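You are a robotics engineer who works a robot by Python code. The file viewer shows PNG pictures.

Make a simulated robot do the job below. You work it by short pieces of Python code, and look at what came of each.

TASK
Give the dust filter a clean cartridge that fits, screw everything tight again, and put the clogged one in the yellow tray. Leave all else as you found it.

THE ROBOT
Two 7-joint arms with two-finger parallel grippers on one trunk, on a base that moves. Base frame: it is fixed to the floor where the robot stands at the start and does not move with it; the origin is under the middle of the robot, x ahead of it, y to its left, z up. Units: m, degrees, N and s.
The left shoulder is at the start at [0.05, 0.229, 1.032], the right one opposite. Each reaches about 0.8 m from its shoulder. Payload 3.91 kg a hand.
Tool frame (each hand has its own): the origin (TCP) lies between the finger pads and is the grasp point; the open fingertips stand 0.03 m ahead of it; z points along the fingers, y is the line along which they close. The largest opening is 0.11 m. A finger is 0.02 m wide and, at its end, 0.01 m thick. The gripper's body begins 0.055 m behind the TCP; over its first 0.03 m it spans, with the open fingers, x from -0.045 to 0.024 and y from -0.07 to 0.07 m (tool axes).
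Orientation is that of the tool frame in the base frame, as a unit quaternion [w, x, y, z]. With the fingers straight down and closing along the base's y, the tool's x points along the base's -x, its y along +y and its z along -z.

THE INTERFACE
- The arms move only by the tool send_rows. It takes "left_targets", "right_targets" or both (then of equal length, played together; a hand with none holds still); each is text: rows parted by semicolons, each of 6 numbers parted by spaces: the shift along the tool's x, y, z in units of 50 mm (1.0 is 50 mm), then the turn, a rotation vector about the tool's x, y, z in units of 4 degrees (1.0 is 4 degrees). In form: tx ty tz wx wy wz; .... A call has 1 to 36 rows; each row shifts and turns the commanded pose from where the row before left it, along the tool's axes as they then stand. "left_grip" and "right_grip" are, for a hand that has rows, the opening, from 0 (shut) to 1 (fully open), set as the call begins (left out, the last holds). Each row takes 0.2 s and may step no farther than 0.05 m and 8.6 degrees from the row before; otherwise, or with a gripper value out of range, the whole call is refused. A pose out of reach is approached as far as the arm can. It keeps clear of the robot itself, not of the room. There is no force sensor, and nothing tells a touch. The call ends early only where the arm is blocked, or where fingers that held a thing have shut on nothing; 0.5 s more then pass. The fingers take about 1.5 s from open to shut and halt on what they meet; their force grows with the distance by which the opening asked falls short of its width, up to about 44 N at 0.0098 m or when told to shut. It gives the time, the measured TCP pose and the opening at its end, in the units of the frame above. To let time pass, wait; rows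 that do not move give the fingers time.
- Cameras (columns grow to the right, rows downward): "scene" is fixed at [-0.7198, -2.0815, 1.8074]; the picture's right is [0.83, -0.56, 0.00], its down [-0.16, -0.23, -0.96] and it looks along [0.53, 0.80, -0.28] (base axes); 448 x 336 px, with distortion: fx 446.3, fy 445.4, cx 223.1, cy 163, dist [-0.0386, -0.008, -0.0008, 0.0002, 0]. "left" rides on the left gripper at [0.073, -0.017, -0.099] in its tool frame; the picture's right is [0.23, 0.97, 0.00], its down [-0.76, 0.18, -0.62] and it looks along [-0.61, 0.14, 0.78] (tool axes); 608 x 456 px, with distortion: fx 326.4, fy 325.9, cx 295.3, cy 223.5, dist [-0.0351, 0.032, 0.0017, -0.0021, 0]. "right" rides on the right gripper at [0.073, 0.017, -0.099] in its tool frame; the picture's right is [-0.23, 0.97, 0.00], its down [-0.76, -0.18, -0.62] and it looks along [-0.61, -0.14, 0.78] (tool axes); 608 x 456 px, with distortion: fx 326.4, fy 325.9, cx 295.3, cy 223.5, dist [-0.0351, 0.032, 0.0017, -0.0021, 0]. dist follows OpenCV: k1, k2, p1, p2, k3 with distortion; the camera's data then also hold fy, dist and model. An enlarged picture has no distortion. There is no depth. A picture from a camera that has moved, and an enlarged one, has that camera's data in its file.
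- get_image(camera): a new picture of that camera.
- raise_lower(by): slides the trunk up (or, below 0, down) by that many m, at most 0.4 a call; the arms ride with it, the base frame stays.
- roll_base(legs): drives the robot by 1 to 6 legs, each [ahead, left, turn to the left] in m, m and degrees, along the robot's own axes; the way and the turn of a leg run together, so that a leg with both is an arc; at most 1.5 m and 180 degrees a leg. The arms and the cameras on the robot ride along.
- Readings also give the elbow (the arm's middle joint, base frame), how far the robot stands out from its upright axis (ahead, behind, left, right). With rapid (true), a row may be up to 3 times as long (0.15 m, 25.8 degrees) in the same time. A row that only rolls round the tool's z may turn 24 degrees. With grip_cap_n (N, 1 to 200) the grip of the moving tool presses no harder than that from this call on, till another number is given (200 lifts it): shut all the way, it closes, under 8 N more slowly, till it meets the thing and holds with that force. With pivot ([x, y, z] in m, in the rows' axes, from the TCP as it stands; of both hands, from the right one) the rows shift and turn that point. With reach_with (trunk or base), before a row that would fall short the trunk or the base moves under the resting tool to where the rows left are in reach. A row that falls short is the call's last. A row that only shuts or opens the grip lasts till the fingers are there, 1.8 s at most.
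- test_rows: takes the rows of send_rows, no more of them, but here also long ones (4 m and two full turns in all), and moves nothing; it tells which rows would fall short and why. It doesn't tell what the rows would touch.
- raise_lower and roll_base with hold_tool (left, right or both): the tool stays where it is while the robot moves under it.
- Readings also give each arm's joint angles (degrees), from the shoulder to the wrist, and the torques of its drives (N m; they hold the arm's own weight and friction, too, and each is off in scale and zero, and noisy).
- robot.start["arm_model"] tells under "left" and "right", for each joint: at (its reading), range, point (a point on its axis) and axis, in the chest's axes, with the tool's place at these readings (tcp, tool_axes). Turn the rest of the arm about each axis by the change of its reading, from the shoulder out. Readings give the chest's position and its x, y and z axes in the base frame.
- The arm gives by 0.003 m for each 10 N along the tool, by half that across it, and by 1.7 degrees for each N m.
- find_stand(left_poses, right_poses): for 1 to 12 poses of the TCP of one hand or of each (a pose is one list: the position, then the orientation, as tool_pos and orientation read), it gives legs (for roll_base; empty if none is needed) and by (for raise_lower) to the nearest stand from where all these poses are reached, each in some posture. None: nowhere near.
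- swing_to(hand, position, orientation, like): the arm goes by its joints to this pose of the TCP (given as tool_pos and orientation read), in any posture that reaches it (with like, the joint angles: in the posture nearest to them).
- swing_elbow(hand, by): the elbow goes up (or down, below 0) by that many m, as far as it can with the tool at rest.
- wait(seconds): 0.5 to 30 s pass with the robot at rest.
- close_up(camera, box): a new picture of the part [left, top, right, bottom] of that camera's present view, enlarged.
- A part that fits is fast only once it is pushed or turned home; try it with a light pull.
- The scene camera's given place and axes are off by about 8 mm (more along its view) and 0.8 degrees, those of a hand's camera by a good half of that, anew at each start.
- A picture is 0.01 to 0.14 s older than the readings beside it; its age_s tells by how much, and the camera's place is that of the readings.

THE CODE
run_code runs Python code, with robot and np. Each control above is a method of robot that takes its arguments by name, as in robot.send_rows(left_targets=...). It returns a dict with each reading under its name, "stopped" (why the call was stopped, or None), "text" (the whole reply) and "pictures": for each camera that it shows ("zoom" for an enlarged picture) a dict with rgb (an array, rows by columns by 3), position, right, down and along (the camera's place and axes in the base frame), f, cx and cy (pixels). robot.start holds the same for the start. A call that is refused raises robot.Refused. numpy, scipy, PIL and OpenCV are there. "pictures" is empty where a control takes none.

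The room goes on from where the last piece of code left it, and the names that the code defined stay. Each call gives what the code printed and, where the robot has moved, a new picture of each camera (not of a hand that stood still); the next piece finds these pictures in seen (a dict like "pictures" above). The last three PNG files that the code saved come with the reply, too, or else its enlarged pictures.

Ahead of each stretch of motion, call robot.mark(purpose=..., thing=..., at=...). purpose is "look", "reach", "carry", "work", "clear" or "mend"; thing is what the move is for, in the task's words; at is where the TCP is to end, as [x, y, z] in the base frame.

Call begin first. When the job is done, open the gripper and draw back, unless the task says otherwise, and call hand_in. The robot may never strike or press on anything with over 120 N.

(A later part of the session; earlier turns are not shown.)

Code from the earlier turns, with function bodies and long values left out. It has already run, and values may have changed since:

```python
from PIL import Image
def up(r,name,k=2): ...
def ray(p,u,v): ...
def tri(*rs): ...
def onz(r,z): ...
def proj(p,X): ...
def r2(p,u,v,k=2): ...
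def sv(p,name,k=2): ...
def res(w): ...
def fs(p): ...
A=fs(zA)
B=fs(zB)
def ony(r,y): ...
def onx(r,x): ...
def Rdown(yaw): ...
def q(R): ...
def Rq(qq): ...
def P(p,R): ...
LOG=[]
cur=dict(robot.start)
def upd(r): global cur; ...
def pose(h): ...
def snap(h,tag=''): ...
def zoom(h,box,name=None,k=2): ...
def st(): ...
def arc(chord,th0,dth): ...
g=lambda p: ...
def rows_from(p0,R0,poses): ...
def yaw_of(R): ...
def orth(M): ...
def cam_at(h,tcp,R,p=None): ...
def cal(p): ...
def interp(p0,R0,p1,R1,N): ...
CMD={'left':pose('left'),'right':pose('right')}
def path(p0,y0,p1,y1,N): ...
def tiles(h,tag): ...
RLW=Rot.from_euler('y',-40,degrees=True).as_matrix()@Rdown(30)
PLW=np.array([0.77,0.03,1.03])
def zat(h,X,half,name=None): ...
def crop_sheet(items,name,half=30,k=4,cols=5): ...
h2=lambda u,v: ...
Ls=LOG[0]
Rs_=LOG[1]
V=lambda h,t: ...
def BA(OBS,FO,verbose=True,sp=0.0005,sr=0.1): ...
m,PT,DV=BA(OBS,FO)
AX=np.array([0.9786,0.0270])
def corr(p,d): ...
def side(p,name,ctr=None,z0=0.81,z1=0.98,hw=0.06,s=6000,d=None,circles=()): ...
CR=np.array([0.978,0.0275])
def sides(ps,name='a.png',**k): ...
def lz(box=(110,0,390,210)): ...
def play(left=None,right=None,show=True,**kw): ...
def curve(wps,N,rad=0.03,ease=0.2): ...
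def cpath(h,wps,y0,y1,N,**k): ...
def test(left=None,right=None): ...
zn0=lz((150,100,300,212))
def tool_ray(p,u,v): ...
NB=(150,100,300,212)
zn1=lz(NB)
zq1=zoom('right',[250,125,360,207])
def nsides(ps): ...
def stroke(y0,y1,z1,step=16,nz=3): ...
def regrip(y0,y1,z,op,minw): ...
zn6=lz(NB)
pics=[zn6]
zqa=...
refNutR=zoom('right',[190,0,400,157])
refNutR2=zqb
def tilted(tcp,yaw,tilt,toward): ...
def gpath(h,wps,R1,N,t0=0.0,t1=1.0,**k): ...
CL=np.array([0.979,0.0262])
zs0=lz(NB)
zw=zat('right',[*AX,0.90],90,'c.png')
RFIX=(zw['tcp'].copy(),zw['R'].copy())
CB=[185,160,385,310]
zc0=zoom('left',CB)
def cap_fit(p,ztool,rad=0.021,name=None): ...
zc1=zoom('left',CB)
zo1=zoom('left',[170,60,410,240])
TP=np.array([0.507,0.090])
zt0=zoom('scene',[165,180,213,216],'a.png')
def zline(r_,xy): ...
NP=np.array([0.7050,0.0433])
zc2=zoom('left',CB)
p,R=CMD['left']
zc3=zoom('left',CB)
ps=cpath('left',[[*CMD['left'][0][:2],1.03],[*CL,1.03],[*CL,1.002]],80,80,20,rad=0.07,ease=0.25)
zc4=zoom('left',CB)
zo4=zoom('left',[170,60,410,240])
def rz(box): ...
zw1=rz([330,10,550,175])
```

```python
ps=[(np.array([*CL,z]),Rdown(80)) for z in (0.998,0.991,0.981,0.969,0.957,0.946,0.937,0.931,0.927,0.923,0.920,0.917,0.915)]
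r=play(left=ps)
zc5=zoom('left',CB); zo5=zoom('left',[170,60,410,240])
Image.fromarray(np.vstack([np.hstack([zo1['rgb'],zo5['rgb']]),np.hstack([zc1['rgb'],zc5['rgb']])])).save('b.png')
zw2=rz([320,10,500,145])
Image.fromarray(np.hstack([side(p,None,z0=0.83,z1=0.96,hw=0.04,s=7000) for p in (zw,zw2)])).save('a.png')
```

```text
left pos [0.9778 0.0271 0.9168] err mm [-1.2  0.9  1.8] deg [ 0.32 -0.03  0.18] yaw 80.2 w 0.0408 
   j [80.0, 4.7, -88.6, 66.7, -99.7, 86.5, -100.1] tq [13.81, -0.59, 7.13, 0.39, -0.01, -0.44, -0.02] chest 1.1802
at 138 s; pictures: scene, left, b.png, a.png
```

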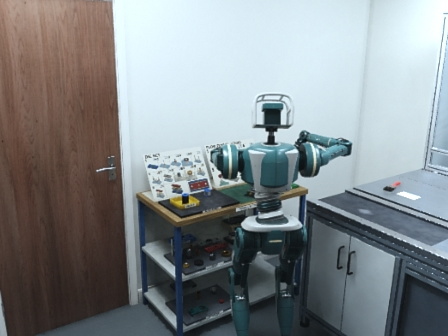

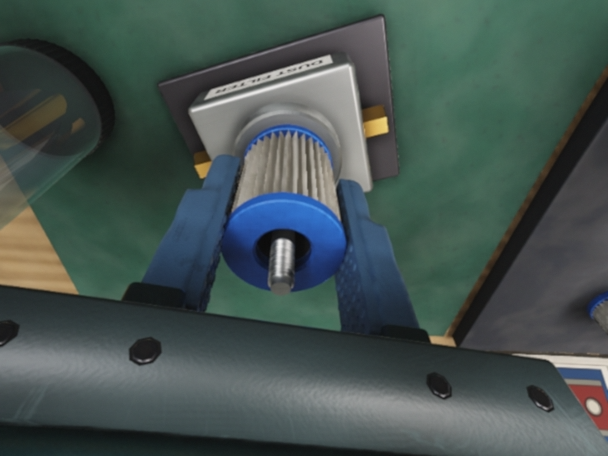

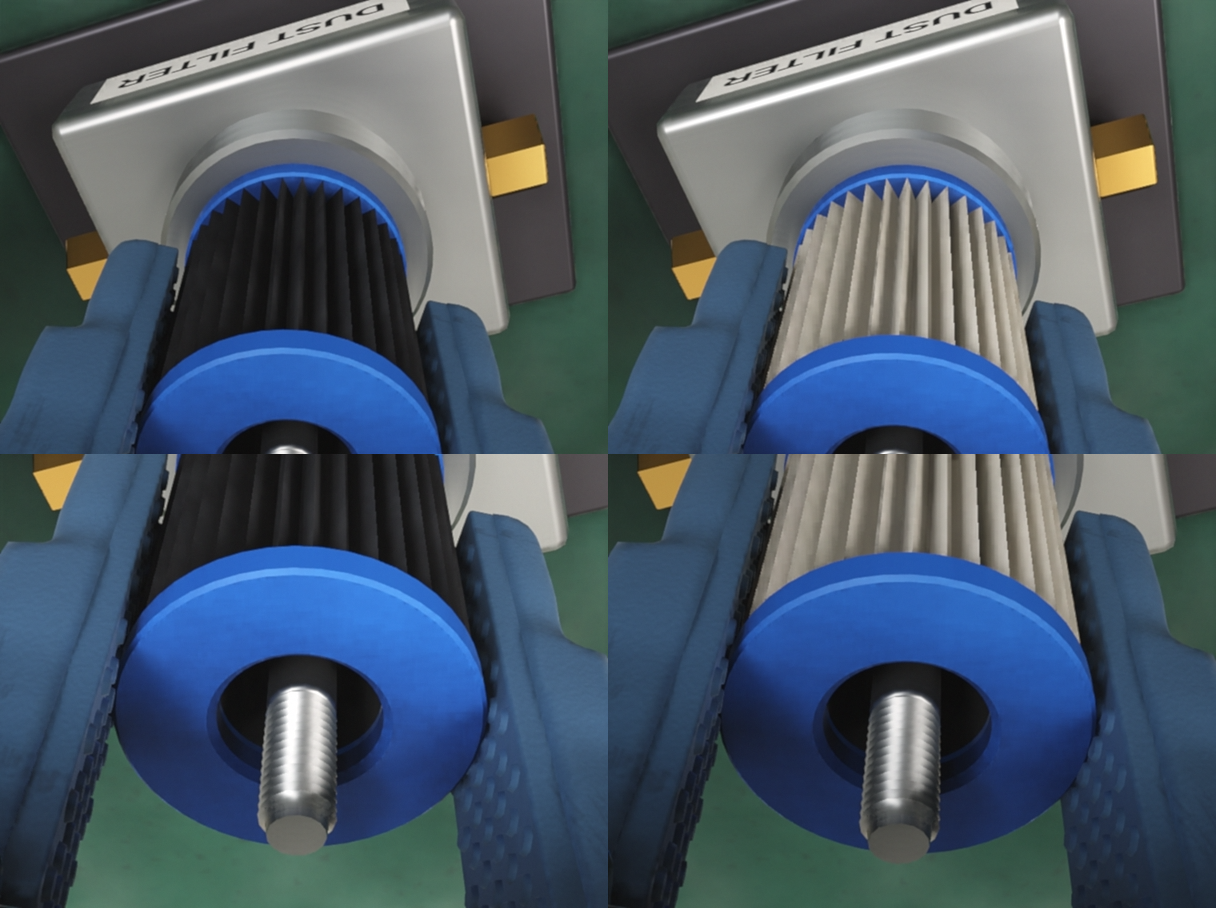

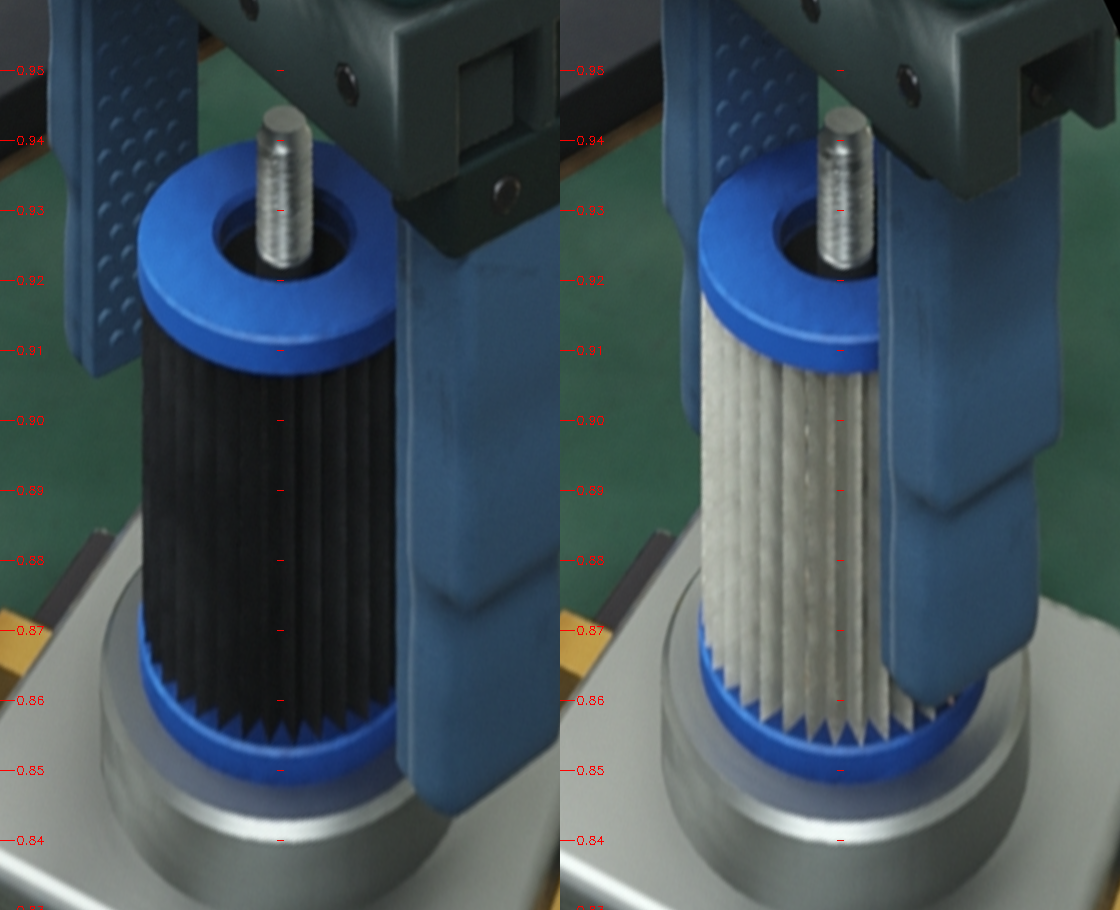

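```python
robot.mark(purpose="clear",thing="clean cartridge",at=PLW.tolist())
r=play(left=[CMD['left']],left_grip=0.68,grip_cap_n=200)
assert cur['left_width']>0.062
ps=gpath('left',[[*CL,1.025],PLW],RLW,18,t0=0.35,rad=0.04)
assert test(left=ps)
r=play(left=ps,left_grip=1.0)
zs2=lz(NB)
ps=gpath('right',[[*CR,1.03],[*CR,0.985]],Rdown(110),15,t1=0.75,ease=0.3)
assert test(right=ps)
robot.mark(purpose="carry",thing="cartridge nut",at=[0.978,0.0275,0.966])
r=play(right=ps)
zs3=lz(NB); nsides([zs0,zs2,zs3])
zq7=zoom('right',[250,125,360,207]); zq8=zoom('right',[190,0,400,157])
Image.fromarray(np.vstack([np.hstack([refNutR2['rgb'],zq7['rgb']]),np.hstack([refNutR['rgb'],zq8['rgb']])])).save('b.png')
```

```text
left pos [0.9792 0.0277 0.9143] err mm [ 0.2  1.5 -0.7] deg [0.   0.   0.18] yaw 80.2 w 0.075 
   j [79.8, 4.5, -88.6, 66.0, -99.4, 86.6, -100.5] tq [15.75, -0.69, 8.05, 1.0, 0.01, -0.02, 0.07] chest 1.1801
every row is in reach
left pos [0.7698 0.0315 1.0293] err mm [-0.2  1.5 -0.7] deg [ 0.1  -0.18  0.03] yaw 37.1 w 0.1097 
   j [72.4, 68.1, -71.2, 125.2, -89.1, 55.8, -157.8] tq [9.18, 1.45, 8.7, 0.74, 0.17, -0.94, 0.0] chest 1.1801
every row is in reach
right pos [0.9783 0.0268 0.9867] err mm [ 0.3 -0.7  1.7] deg [-0.32 -0.06 -0.21] yaw 109.8 w 0.0261 
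   j [95.9, 12.0, -100.1, 74.8, -81.9, 83.2, -165.7] tq [12.4, 0.2, 6.76, -1.77, -0.07, -0.07, 0.14] chest 1.1818
at 146 s; pictures: scene, right, left, a.png, b.png
```

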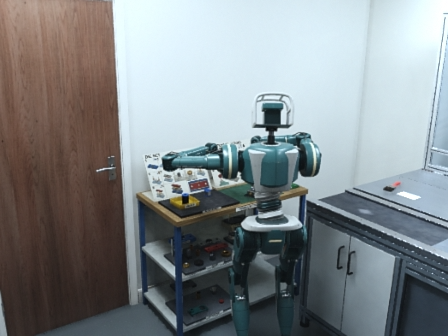

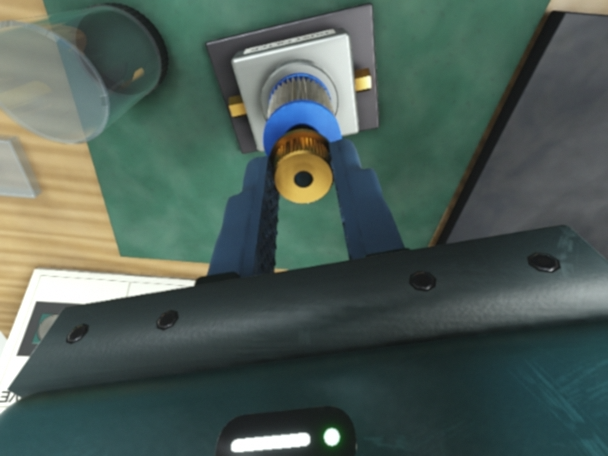

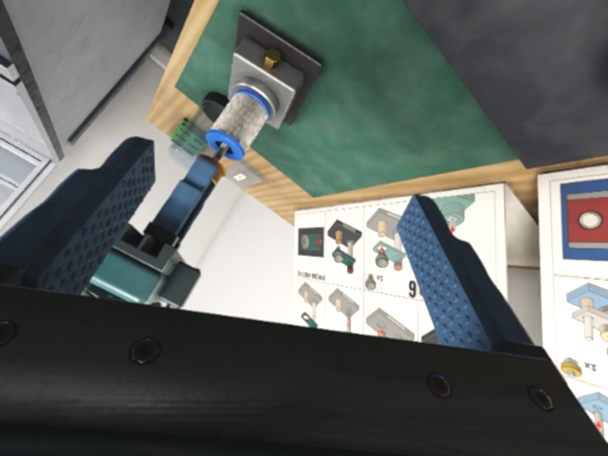

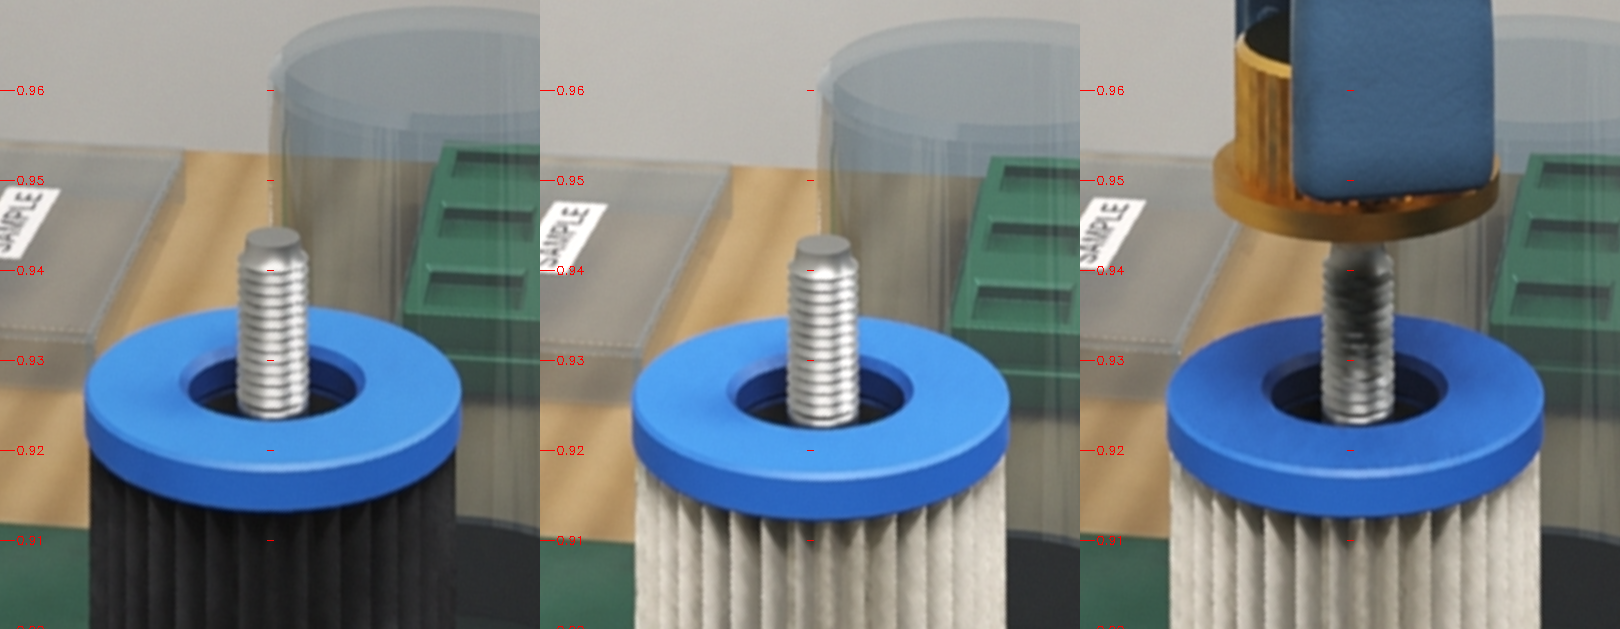

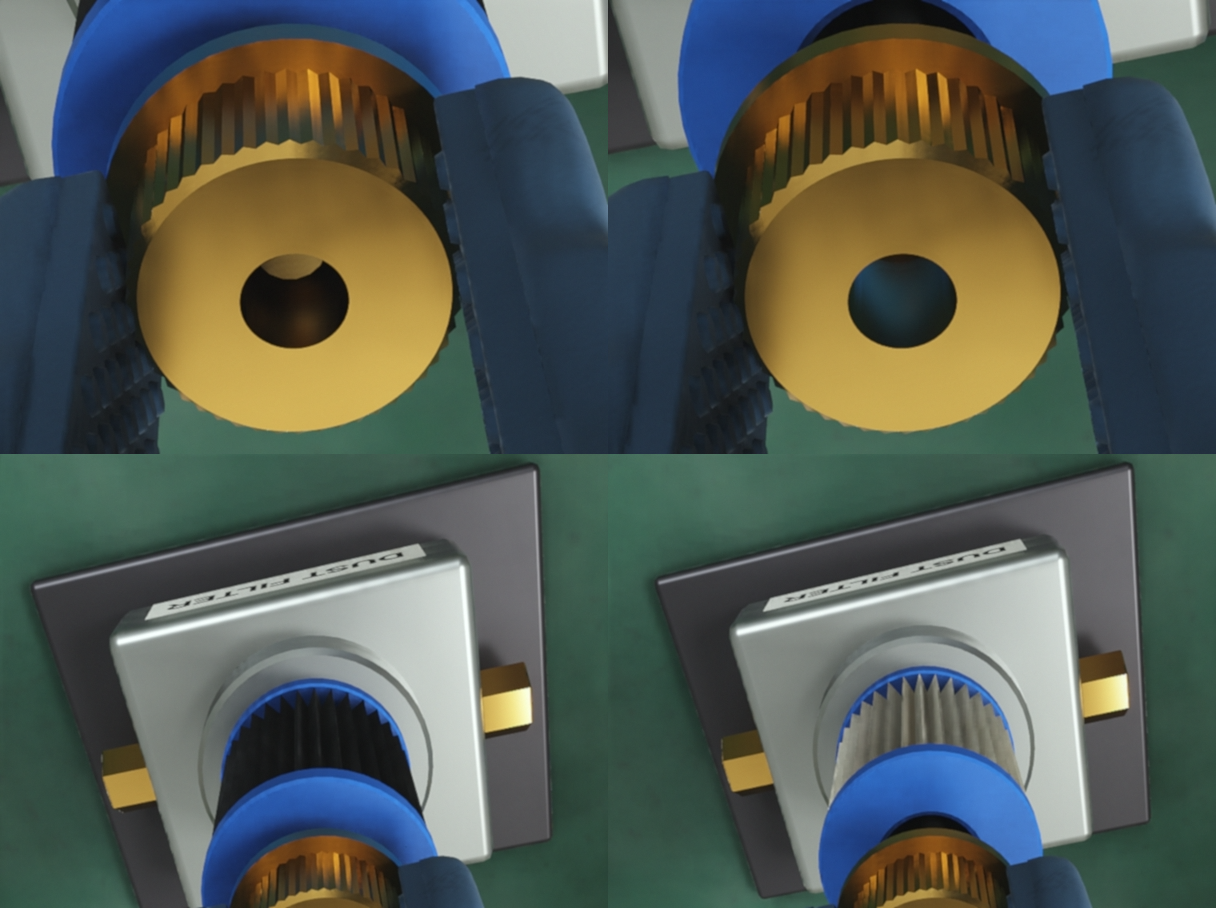

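```python
ps=[(np.array([*CR,z]),Rdown(110)) for z in (0.983,0.981,0.979,0.977,0.974,0.971,0.969,0.967,0.9655)]
r=play(right=ps)
zs4=lz(NB); nsides([zn6,pics[-1],zs4])
zq9=zoom('right',[250,125,360,207])
Image.fromarray(np.hstack([zqa['rgb'],zq9['rgb']])).save('b.png')
```

```text
right pos [0.9792 0.0268 0.9674] err mm [ 1.2 -0.7  1.9] deg [-0.32 -0.06 -0.21] yaw 109.8 w 0.0261 
   j [94.2, 11.8, -100.9, 74.6, -83.1, 81.6, -165.6] tq [11.13, 0.12, 5.99, -1.93, -0.18, -0.35, 0.05] chest 1.1819
at 148 s; pictures: scene, right, a.png, b.png
```

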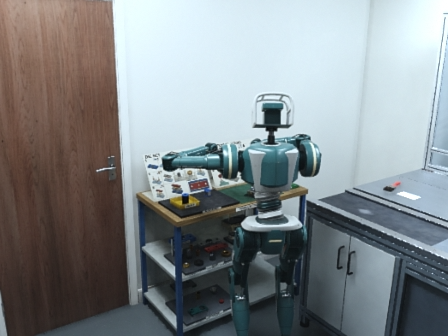

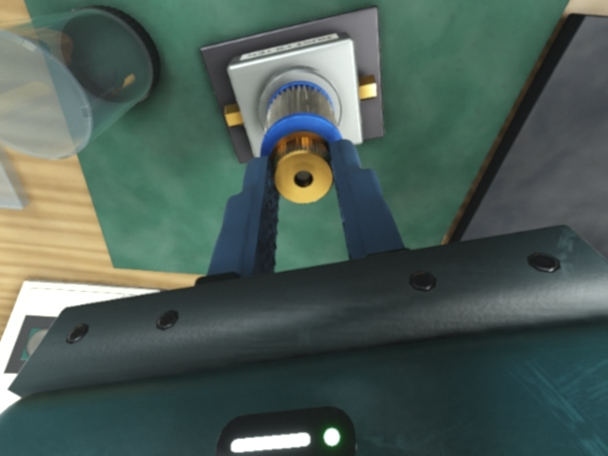

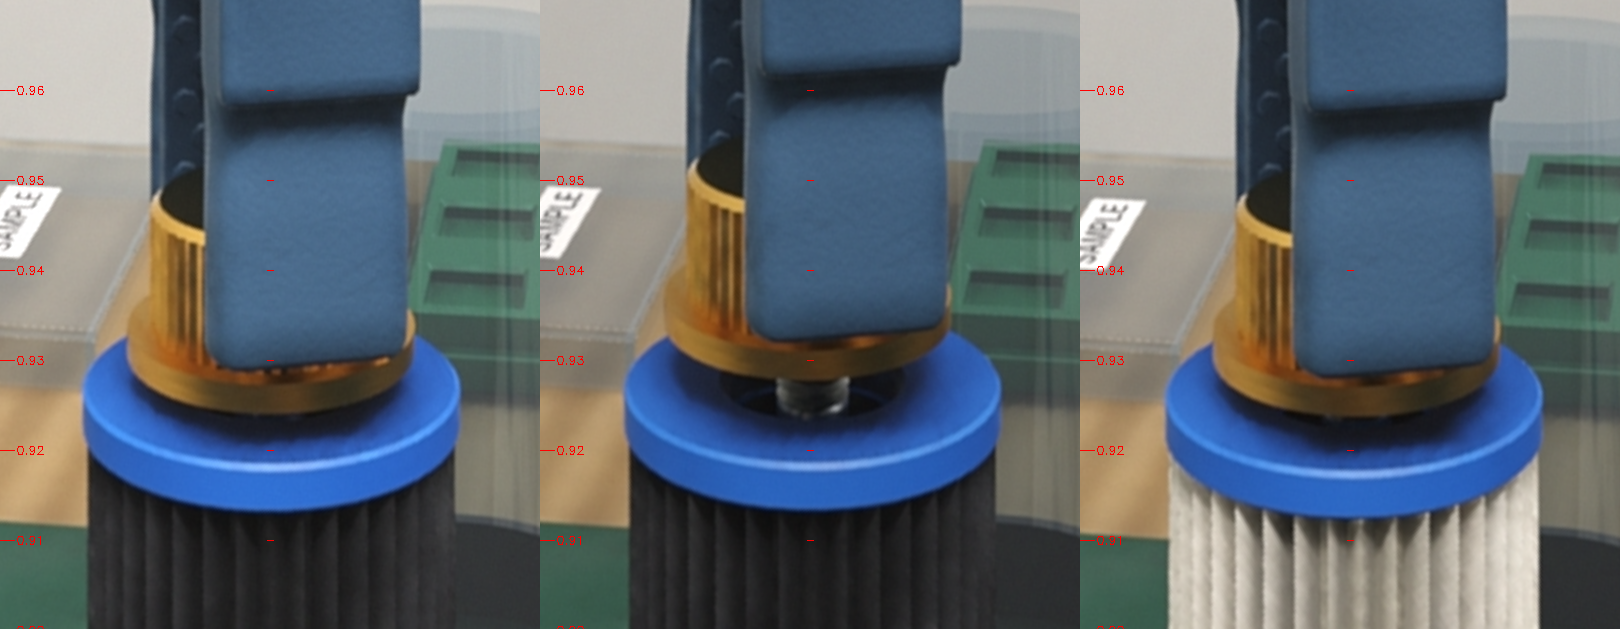

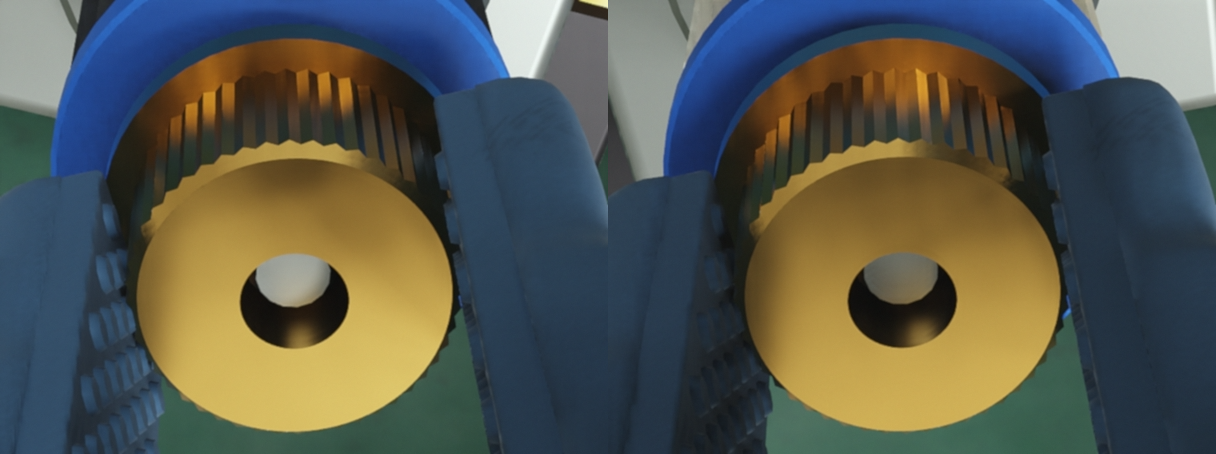

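```python
robot.mark(purpose="work",thing="cartridge nut",at=[0.978,0.0275,0.9625])
r=play(right=stroke(110,-224,0.9636,step=14))
zs5=lz(NB); nsides([zn0,zs4,zs5])
zq10=zoom('right',[250,125,360,207])
Image.fromarray(np.hstack([zq9['rgb'],zq10['rgb']])).save('b.png')
```

```text
right pos [0.9784 0.0252 0.9665] err mm [ 0.4 -2.3  2.9] deg [-0.19 -0.17 -0.41] yaw 135.6 w 0.0261 
   j [109.2, 5.6, -125.2, 74.8, -60.2, 65.6, 163.3] tq [11.01, 0.27, 3.21, -3.12, 0.09, 0.08, 0.21] chest 1.1816
at 154 s; pictures: scene, right, a.png, b.png
```

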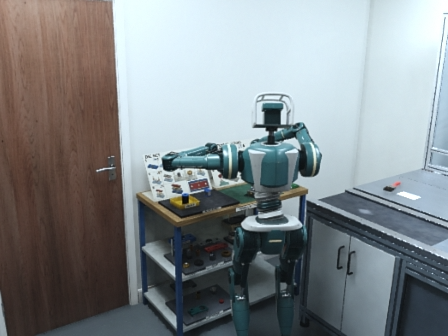

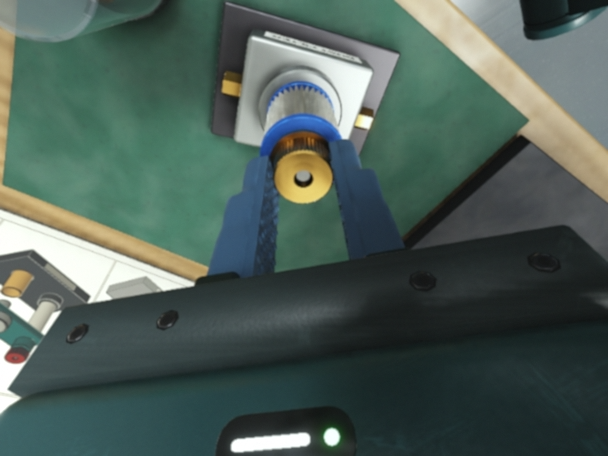

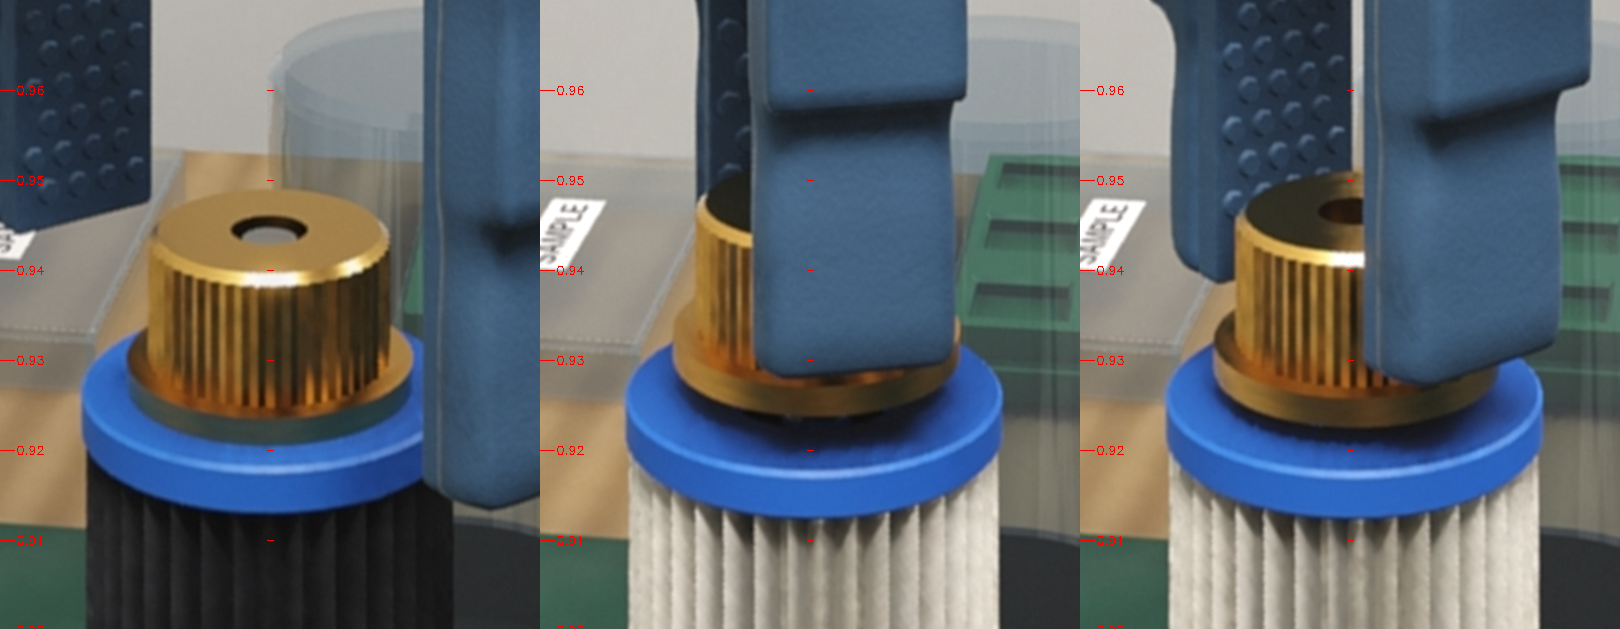

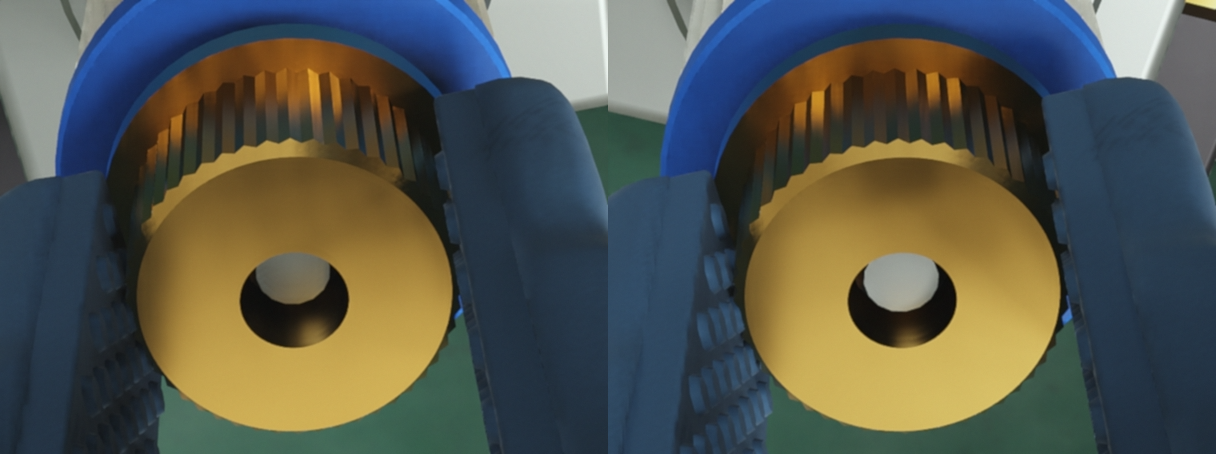

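```python
regrip(-224,110,0.9662,0.38,0.035)
zs6=lz(NB); zq11=zoom('right',[250,125,360,207])
r=play(right=stroke(110,-224,0.9640))
zs7=lz(NB); nsides([zs5,zs6,zs7])
zq12=zoom('right',[250,125,360,207])
Image.fromarray(np.hstack([zq11['rgb'],zq12['rgb']])).save('b.png')
```

```text
right pos [0.9772 0.0265 0.9679] err mm [-0.8 -1.   1.7] deg [-0.26 -0.02 -0.31] yaw 135.7 w 0.042 
   j [109.2, 5.5, -125.1, 74.7, -60.2, 65.7, 163.2] tq [12.12, 0.16, 4.83, -3.75, 0.01, 0.1, 0.1] chest 1.1816
right pos [0.9778 0.0263 0.9677] err mm [-0.2 -1.2  1.5] deg [0.13 0.19 0.04] yaw 110.0 w 0.042 
   j [94.7, 12.0, -101.4, 75.0, -82.7, 81.0, -165.8] tq [12.08, 0.03, 6.37, -1.53, 0.03, 0.07, 0.11] chest 1.1799
right pos [0.9779 0.0263 0.9677] err mm [-0.1 -1.2  1.5] deg [ 0.07  0.09 -0.3 ] yaw 109.7 w 0.0243 
   j [94.7, 12.0, -101.4, 75.0, -82.7, 81.0, -165.5] tq [11.93, -0.15, 6.28, -1.77, 0.09, -0.01, 0.15] chest 1.1799
right pos [0.9788 0.0264 0.9674] err mm [ 0.8 -1.1  3.4] deg [-0.11  0.04 -0.31] yaw 135.7 w 0.0243 
   j [108.8, 5.9, -124.4, 74.7, -61.1, 66.2, 163.5] tq [11.12, -0.04, 3.58, -3.11, 0.02, -0.07, 0.17] chest 1.18
at 164 s; pictures: scene, a.png, b.png
```

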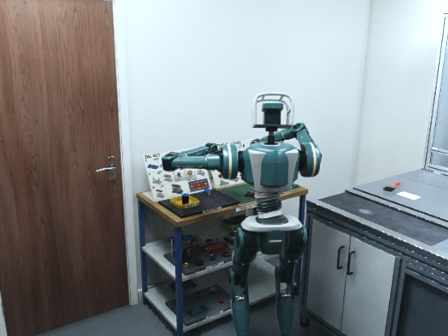

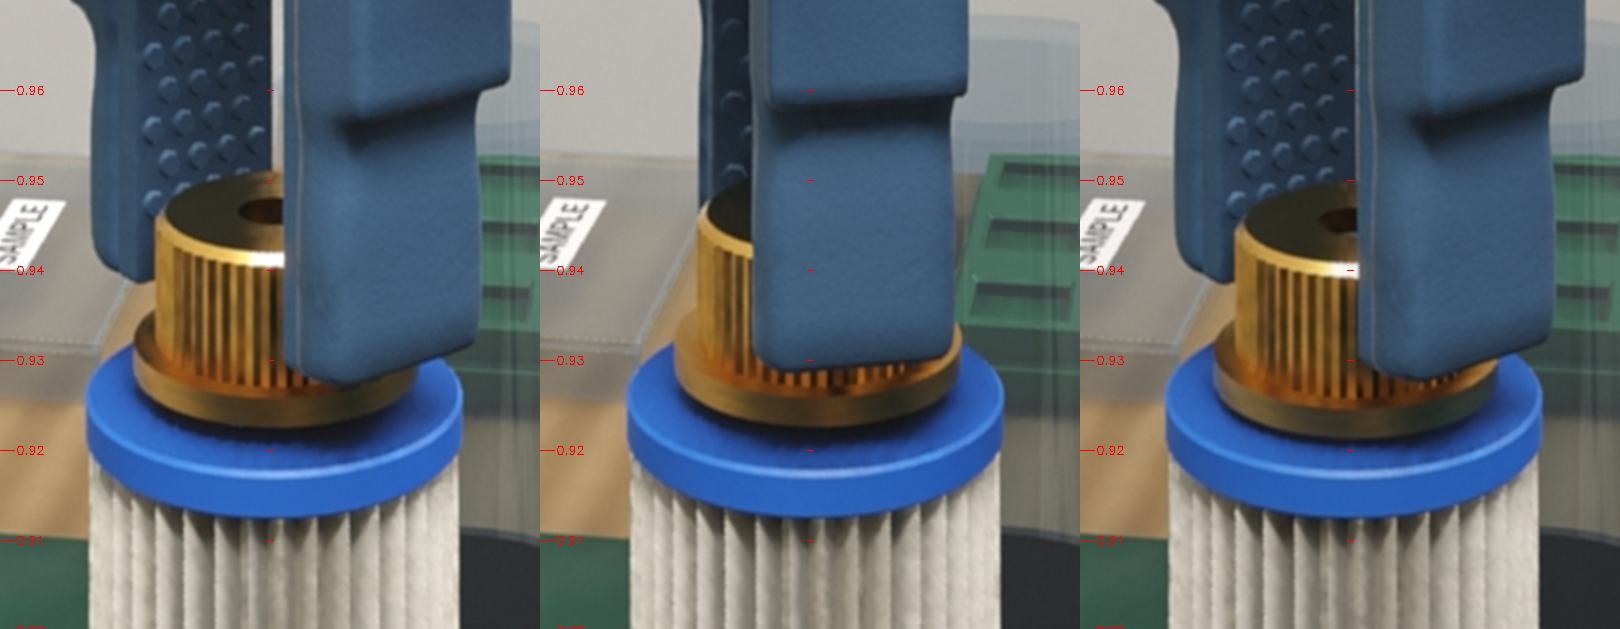

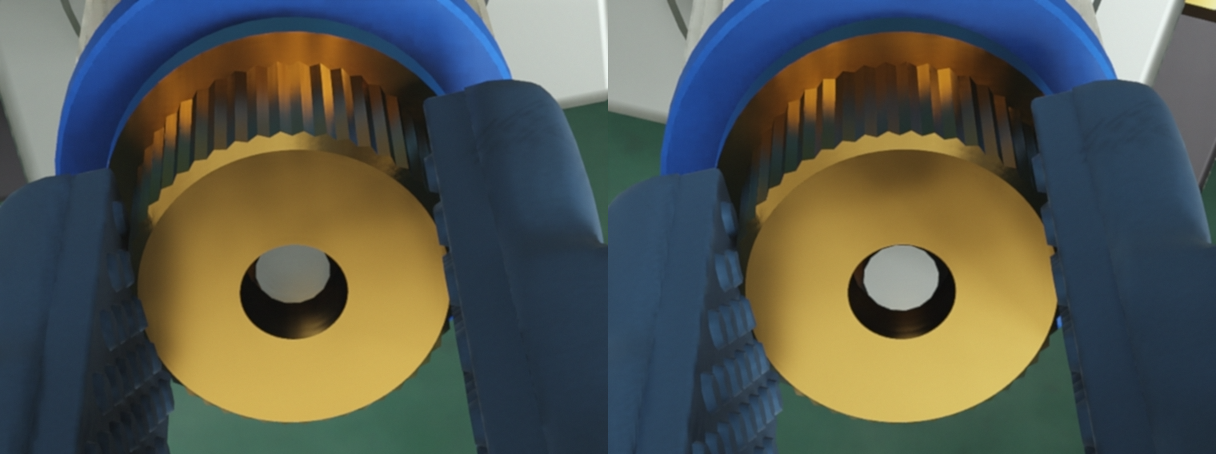

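```python
regrip(-224,110,0.9636,0.38,0.035)
zs8=lz(NB); zq13=zoom('right',[250,125,360,207])
ps=stroke(110,-180,0.9622); ps+=path(ps[-1][0],-180,ps[-1][0],-224,6)
r=play(right=ps)
zs9=lz(NB); nsides([zn1,zs8,zs9])
zq14=zoom('right',[250,125,360,207])
Image.fromarray(np.hstack([zq1['rgb'],zq13['rgb'],zq14['rgb']])).save('b.png')
```

```text
right pos [0.9783 0.0263 0.9674] err mm [ 0.3 -1.2  3.8] deg [-0.11  0.04 -0.31] yaw 135.7 w 0.0422 
   j [108.7, 5.8, -124.5, 74.8, -61.1, 66.1, 163.6] tq [11.6, 0.86, 4.72, -3.27, -0.01, 0.0, 0.07] chest 1.18
right pos [0.9783 0.0265 0.9675] err mm [ 0.3 -1.   3.9] deg [ 0.04  0.25 -0.05] yaw 110.0 w 0.0422 
   j [94.0, 12.1, -101.0, 74.9, -83.3, 81.1, -165.6] tq [11.55, 0.03, 6.28, -1.61, -0.05, 0.05, 0.12] chest 1.1813
right pos [0.9788 0.0276 0.9639] err mm [0.8 0.1 0.3] deg [ 0.04  0.25 -0.21] yaw 109.8 w 0.0258 
   j [94.0, 12.1, -101.1, 74.9, -83.4, 81.0, -165.5] tq [12.36, -0.15, 6.76, -1.69, 0.07, -0.04, 0.09] chest 1.1813
right pos [0.9785 0.027  0.9631] err mm [ 0.5 -0.5  0.9] deg [ 0.04  0.11 -0.31] yaw 135.7 w 0.0258 
   j [108.2, 6.1, -124.1, 74.9, -61.8, 66.0, 163.8] tq [12.14, 0.13, 4.66, -3.39, 0.06, -0.06, 0.14] chest 1.1814
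at 174 s; pictures: scene, right, a.png, b.png
```

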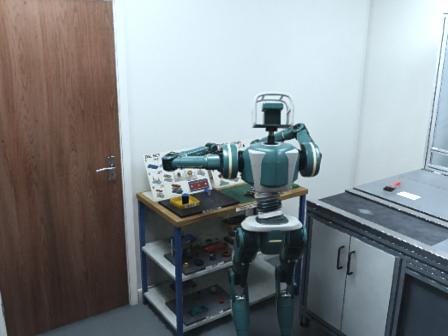

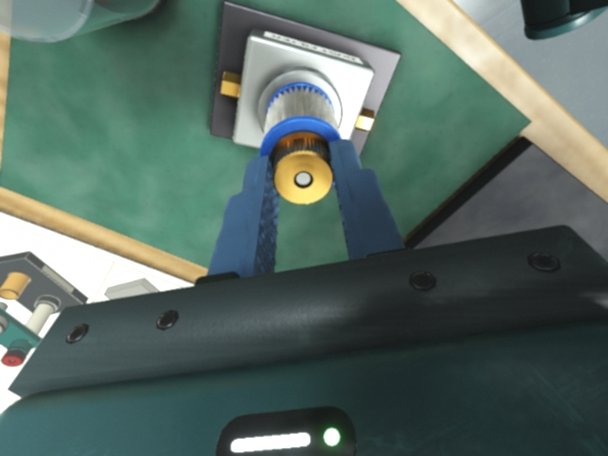

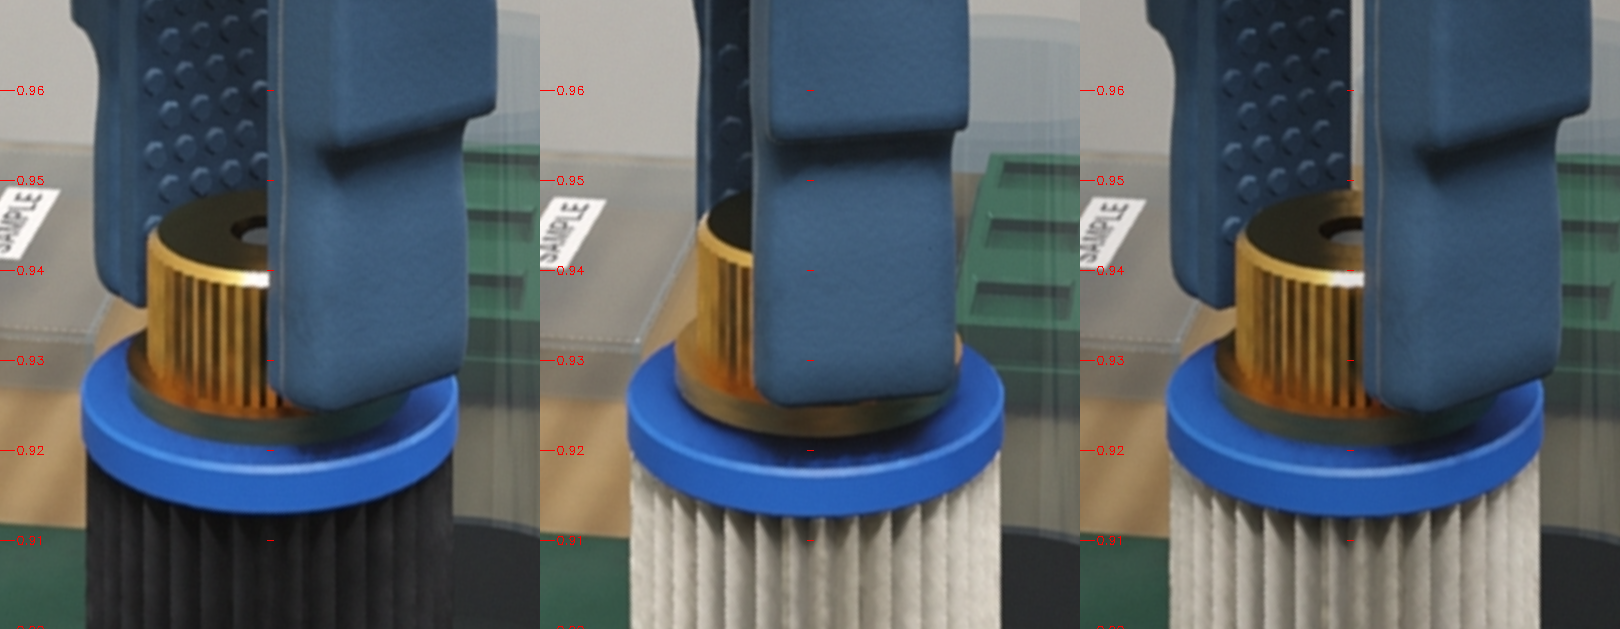

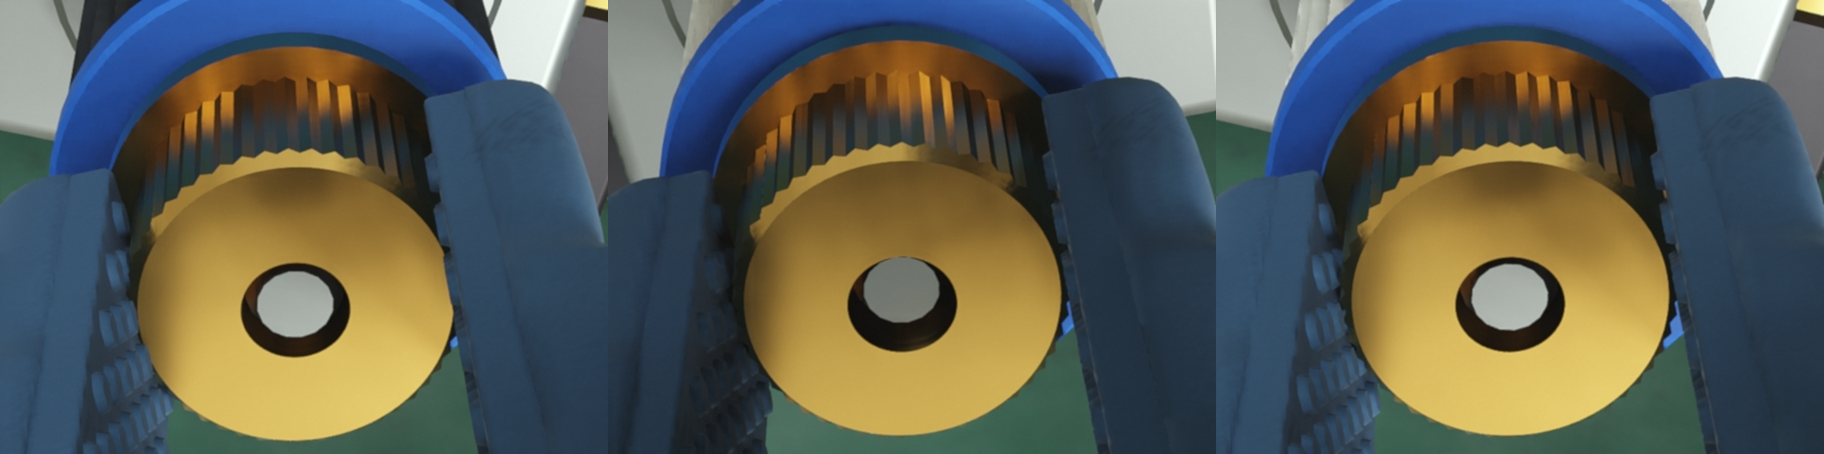

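```python
regrip(-224,-50,0.9628,0.38,0.035)
zqs=[zoom('right',[250,125,360,207])]
y=-50
for d in (64,14,10,10,10):
    r=play(right=path(CMD['right'][0],y,[*CR,0.9622],y-d,max(2,int(np.ceil(d/8))))); y-=d
    zqs.append(zoom('right',[250,125,360,207]))
    if cur['right_joint torques'][6]>0.45: break
print(y)
zs10=lz(NB); nsides([zn1,zs9,zs10])
Image.fromarray(np.vstack([z_['rgb'][20:230] for z_ in zqs])).save('b.png')
```

```text
right pos [0.9779 0.0264 0.9652] err mm [-0.1 -1.1  2.4] deg [ 0.04  0.11 -0.31] yaw 135.7 w 0.0417 
   j [108.3, 6.1, -124.0, 74.9, -61.7, 66.0, 163.8] tq [12.04, 0.83, 4.94, -3.28, 0.02, 0.08, 0.04] chest 1.1814
right pos [0.9781 0.0262 0.9649] err mm [ 0.1 -1.3  2.1] deg [-0.1   0.05 -0.21] yaw -50.2 w 0.0417 
   j [98.9, 10.7, -108.7, 74.8, -76.6, 76.2, -6.5] tq [11.92, -0.1, 5.93, -2.18, 0.0, -0.04, 0.03] chest 1.1814
right pos [0.9782 0.0262 0.9649] err mm [ 0.2 -1.3  2.1] deg [ 0.05  0.1  -0.05] yaw -50.1 w 0.0254 
   j [98.9, 10.7, -108.7, 74.8, -76.6, 76.2, -6.6] tq [11.91, -0.03, 5.95, -2.2, 0.06, 0.02, 0.1] chest 1.1814
right pos [0.978  0.0261 0.9647] err mm [ 0.  -1.4  2.5] deg [ 0.03  0.16 -0.4 ] yaw -114.4 w 0.0254 
   j [101.4, 9.8, -112.8, 74.9, -73.0, 73.4, 57.0] tq [11.87, -0.19, 5.39, -2.76, 0.07, -0.11, 0.05] chest 1.1811
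right pos [0.9785 0.0262 0.9659] err mm [ 0.5 -1.3  3.7] deg [-0.05  0.1  -0.15] yaw -128.2 w 0.0256 
   j [102.0, 9.6, -113.6, 75.0, -72.2, 72.8, 70.7] tq [12.25, -0.05, 5.34, -2.74, 0.05, -0.08, 0.25] chest 1.1811
right pos [0.9784 0.0263 0.9659] err mm [ 0.4 -1.2  3.7] deg [ 0.07  0.15 -0.16] yaw -138.2 w 0.024 
   j [102.4, 9.4, -114.3, 75.0, -71.6, 72.3, 80.6] tq [12.09, -0.06, 5.38, -2.92, 0.01, 0.04, 0.26] chest 1.1811
right pos [0.9784 0.0263 0.9659] err mm [ 0.4 -1.2  3.7] deg [0.   0.   0.16] yaw -147.8 w 0.024 
   j [102.8, 9.2, -115.0, 75.0, -71.0, 71.8, 90.1] tq [12.19, -0.09, 5.22, -2.84, 0.08, -0.08, 0.38] chest 1.1811
right pos [0.9782 0.0263 0.9659] err mm [ 0.2 -1.2  3.7] deg [0.09 0.13 0.49] yaw -157.5 w 0.024 
   j [103.3, 9.0, -115.7, 75.1, -70.3, 71.4, 99.6] tq [12.14, 0.27, 4.89, -3.04, 0.17, -0.04, 0.7] chest 1.1811
-158
at 183 s; pictures: scene, right, a.png, b.png
```

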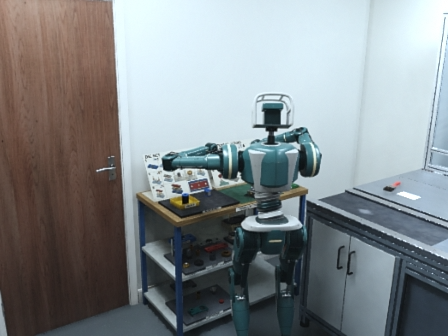

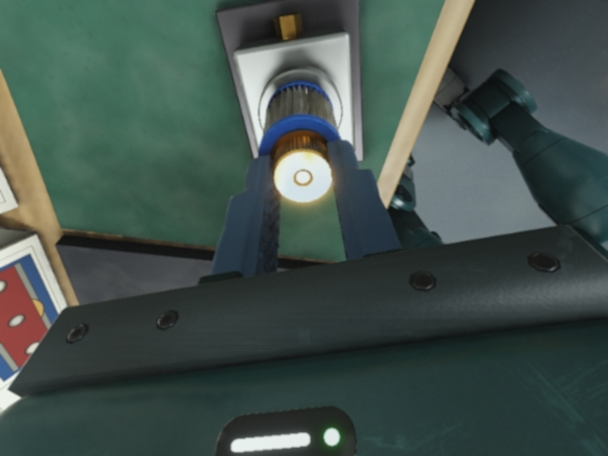

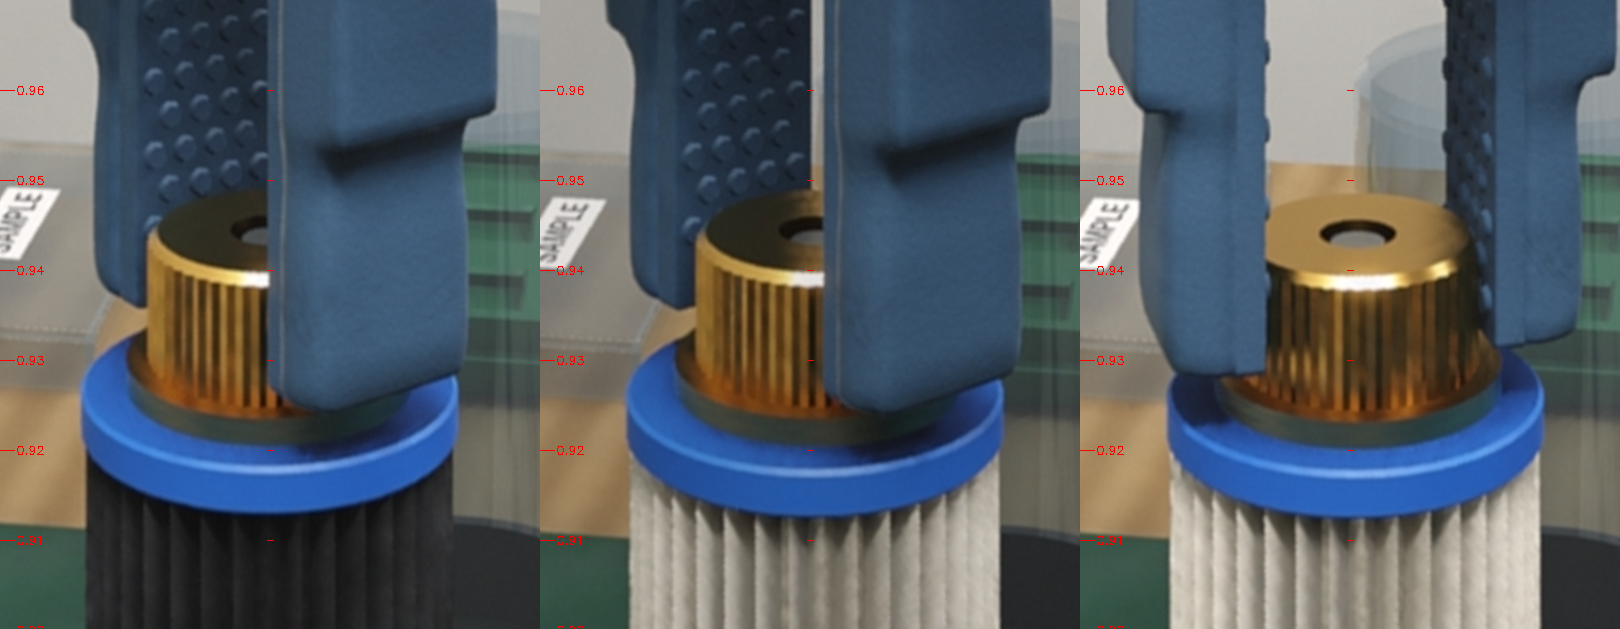

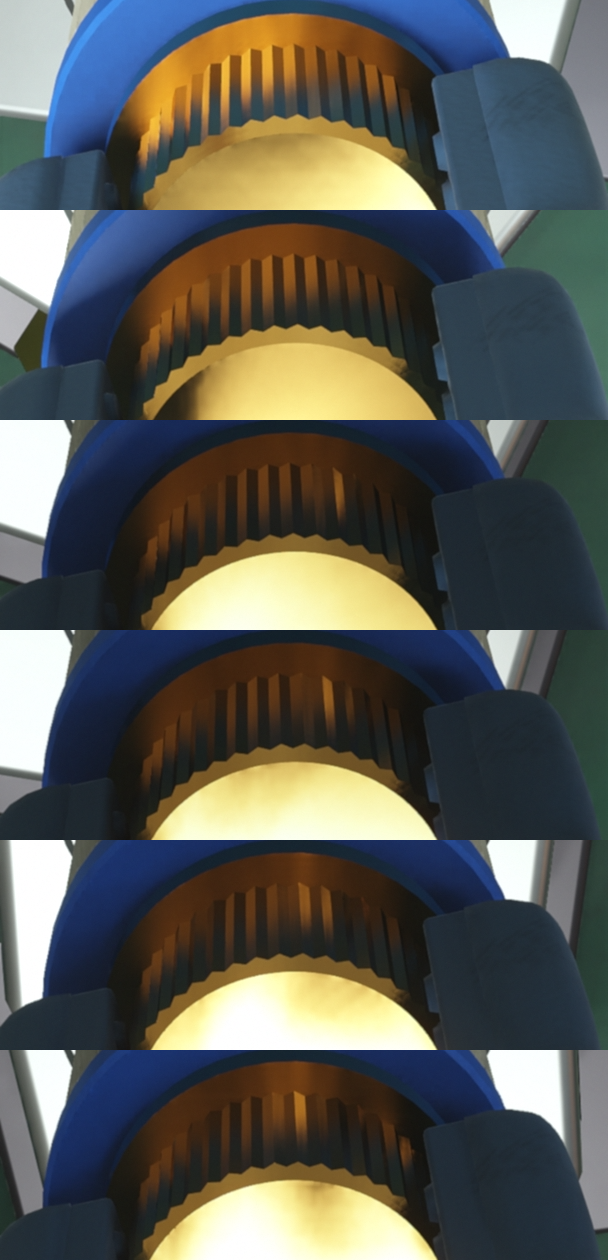

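```python
k0=lz((172,118,274,194))
r=play(right=path(CMD['right'][0],-158,[*CR,0.9622],-162.5,2))
k1=lz((172,118,274,194)); zq15=zoom('right',[250,125,360,207])
Image.fromarray(np.vstack([side(p,None,d=DV['Lwait'],z0=0.915,z1=0.945,hw=0.025,s=16000) for p in (k0,k1)])).save('a.png')
Image.fromarray(np.vstack([z_['rgb'][20:230] for z_ in (zqs[-1],zq15)])).resize((1216,840)).save('b.png')
```

```text
right pos [0.9784 0.0265 0.9659] err mm [ 0.4 -1.   3.7] deg [0.  0.  0.8] yaw -161.7 w 0.0241 
   j [104.2, 8.5, -117.2, 74.9, -68.8, 70.5, 103.4] tq [12.15, 0.58, 5.28, -2.96, 0.16, -0.19, 0.89] chest 1.1803
at 184 s; pictures: scene, right, a.png, b.png
```

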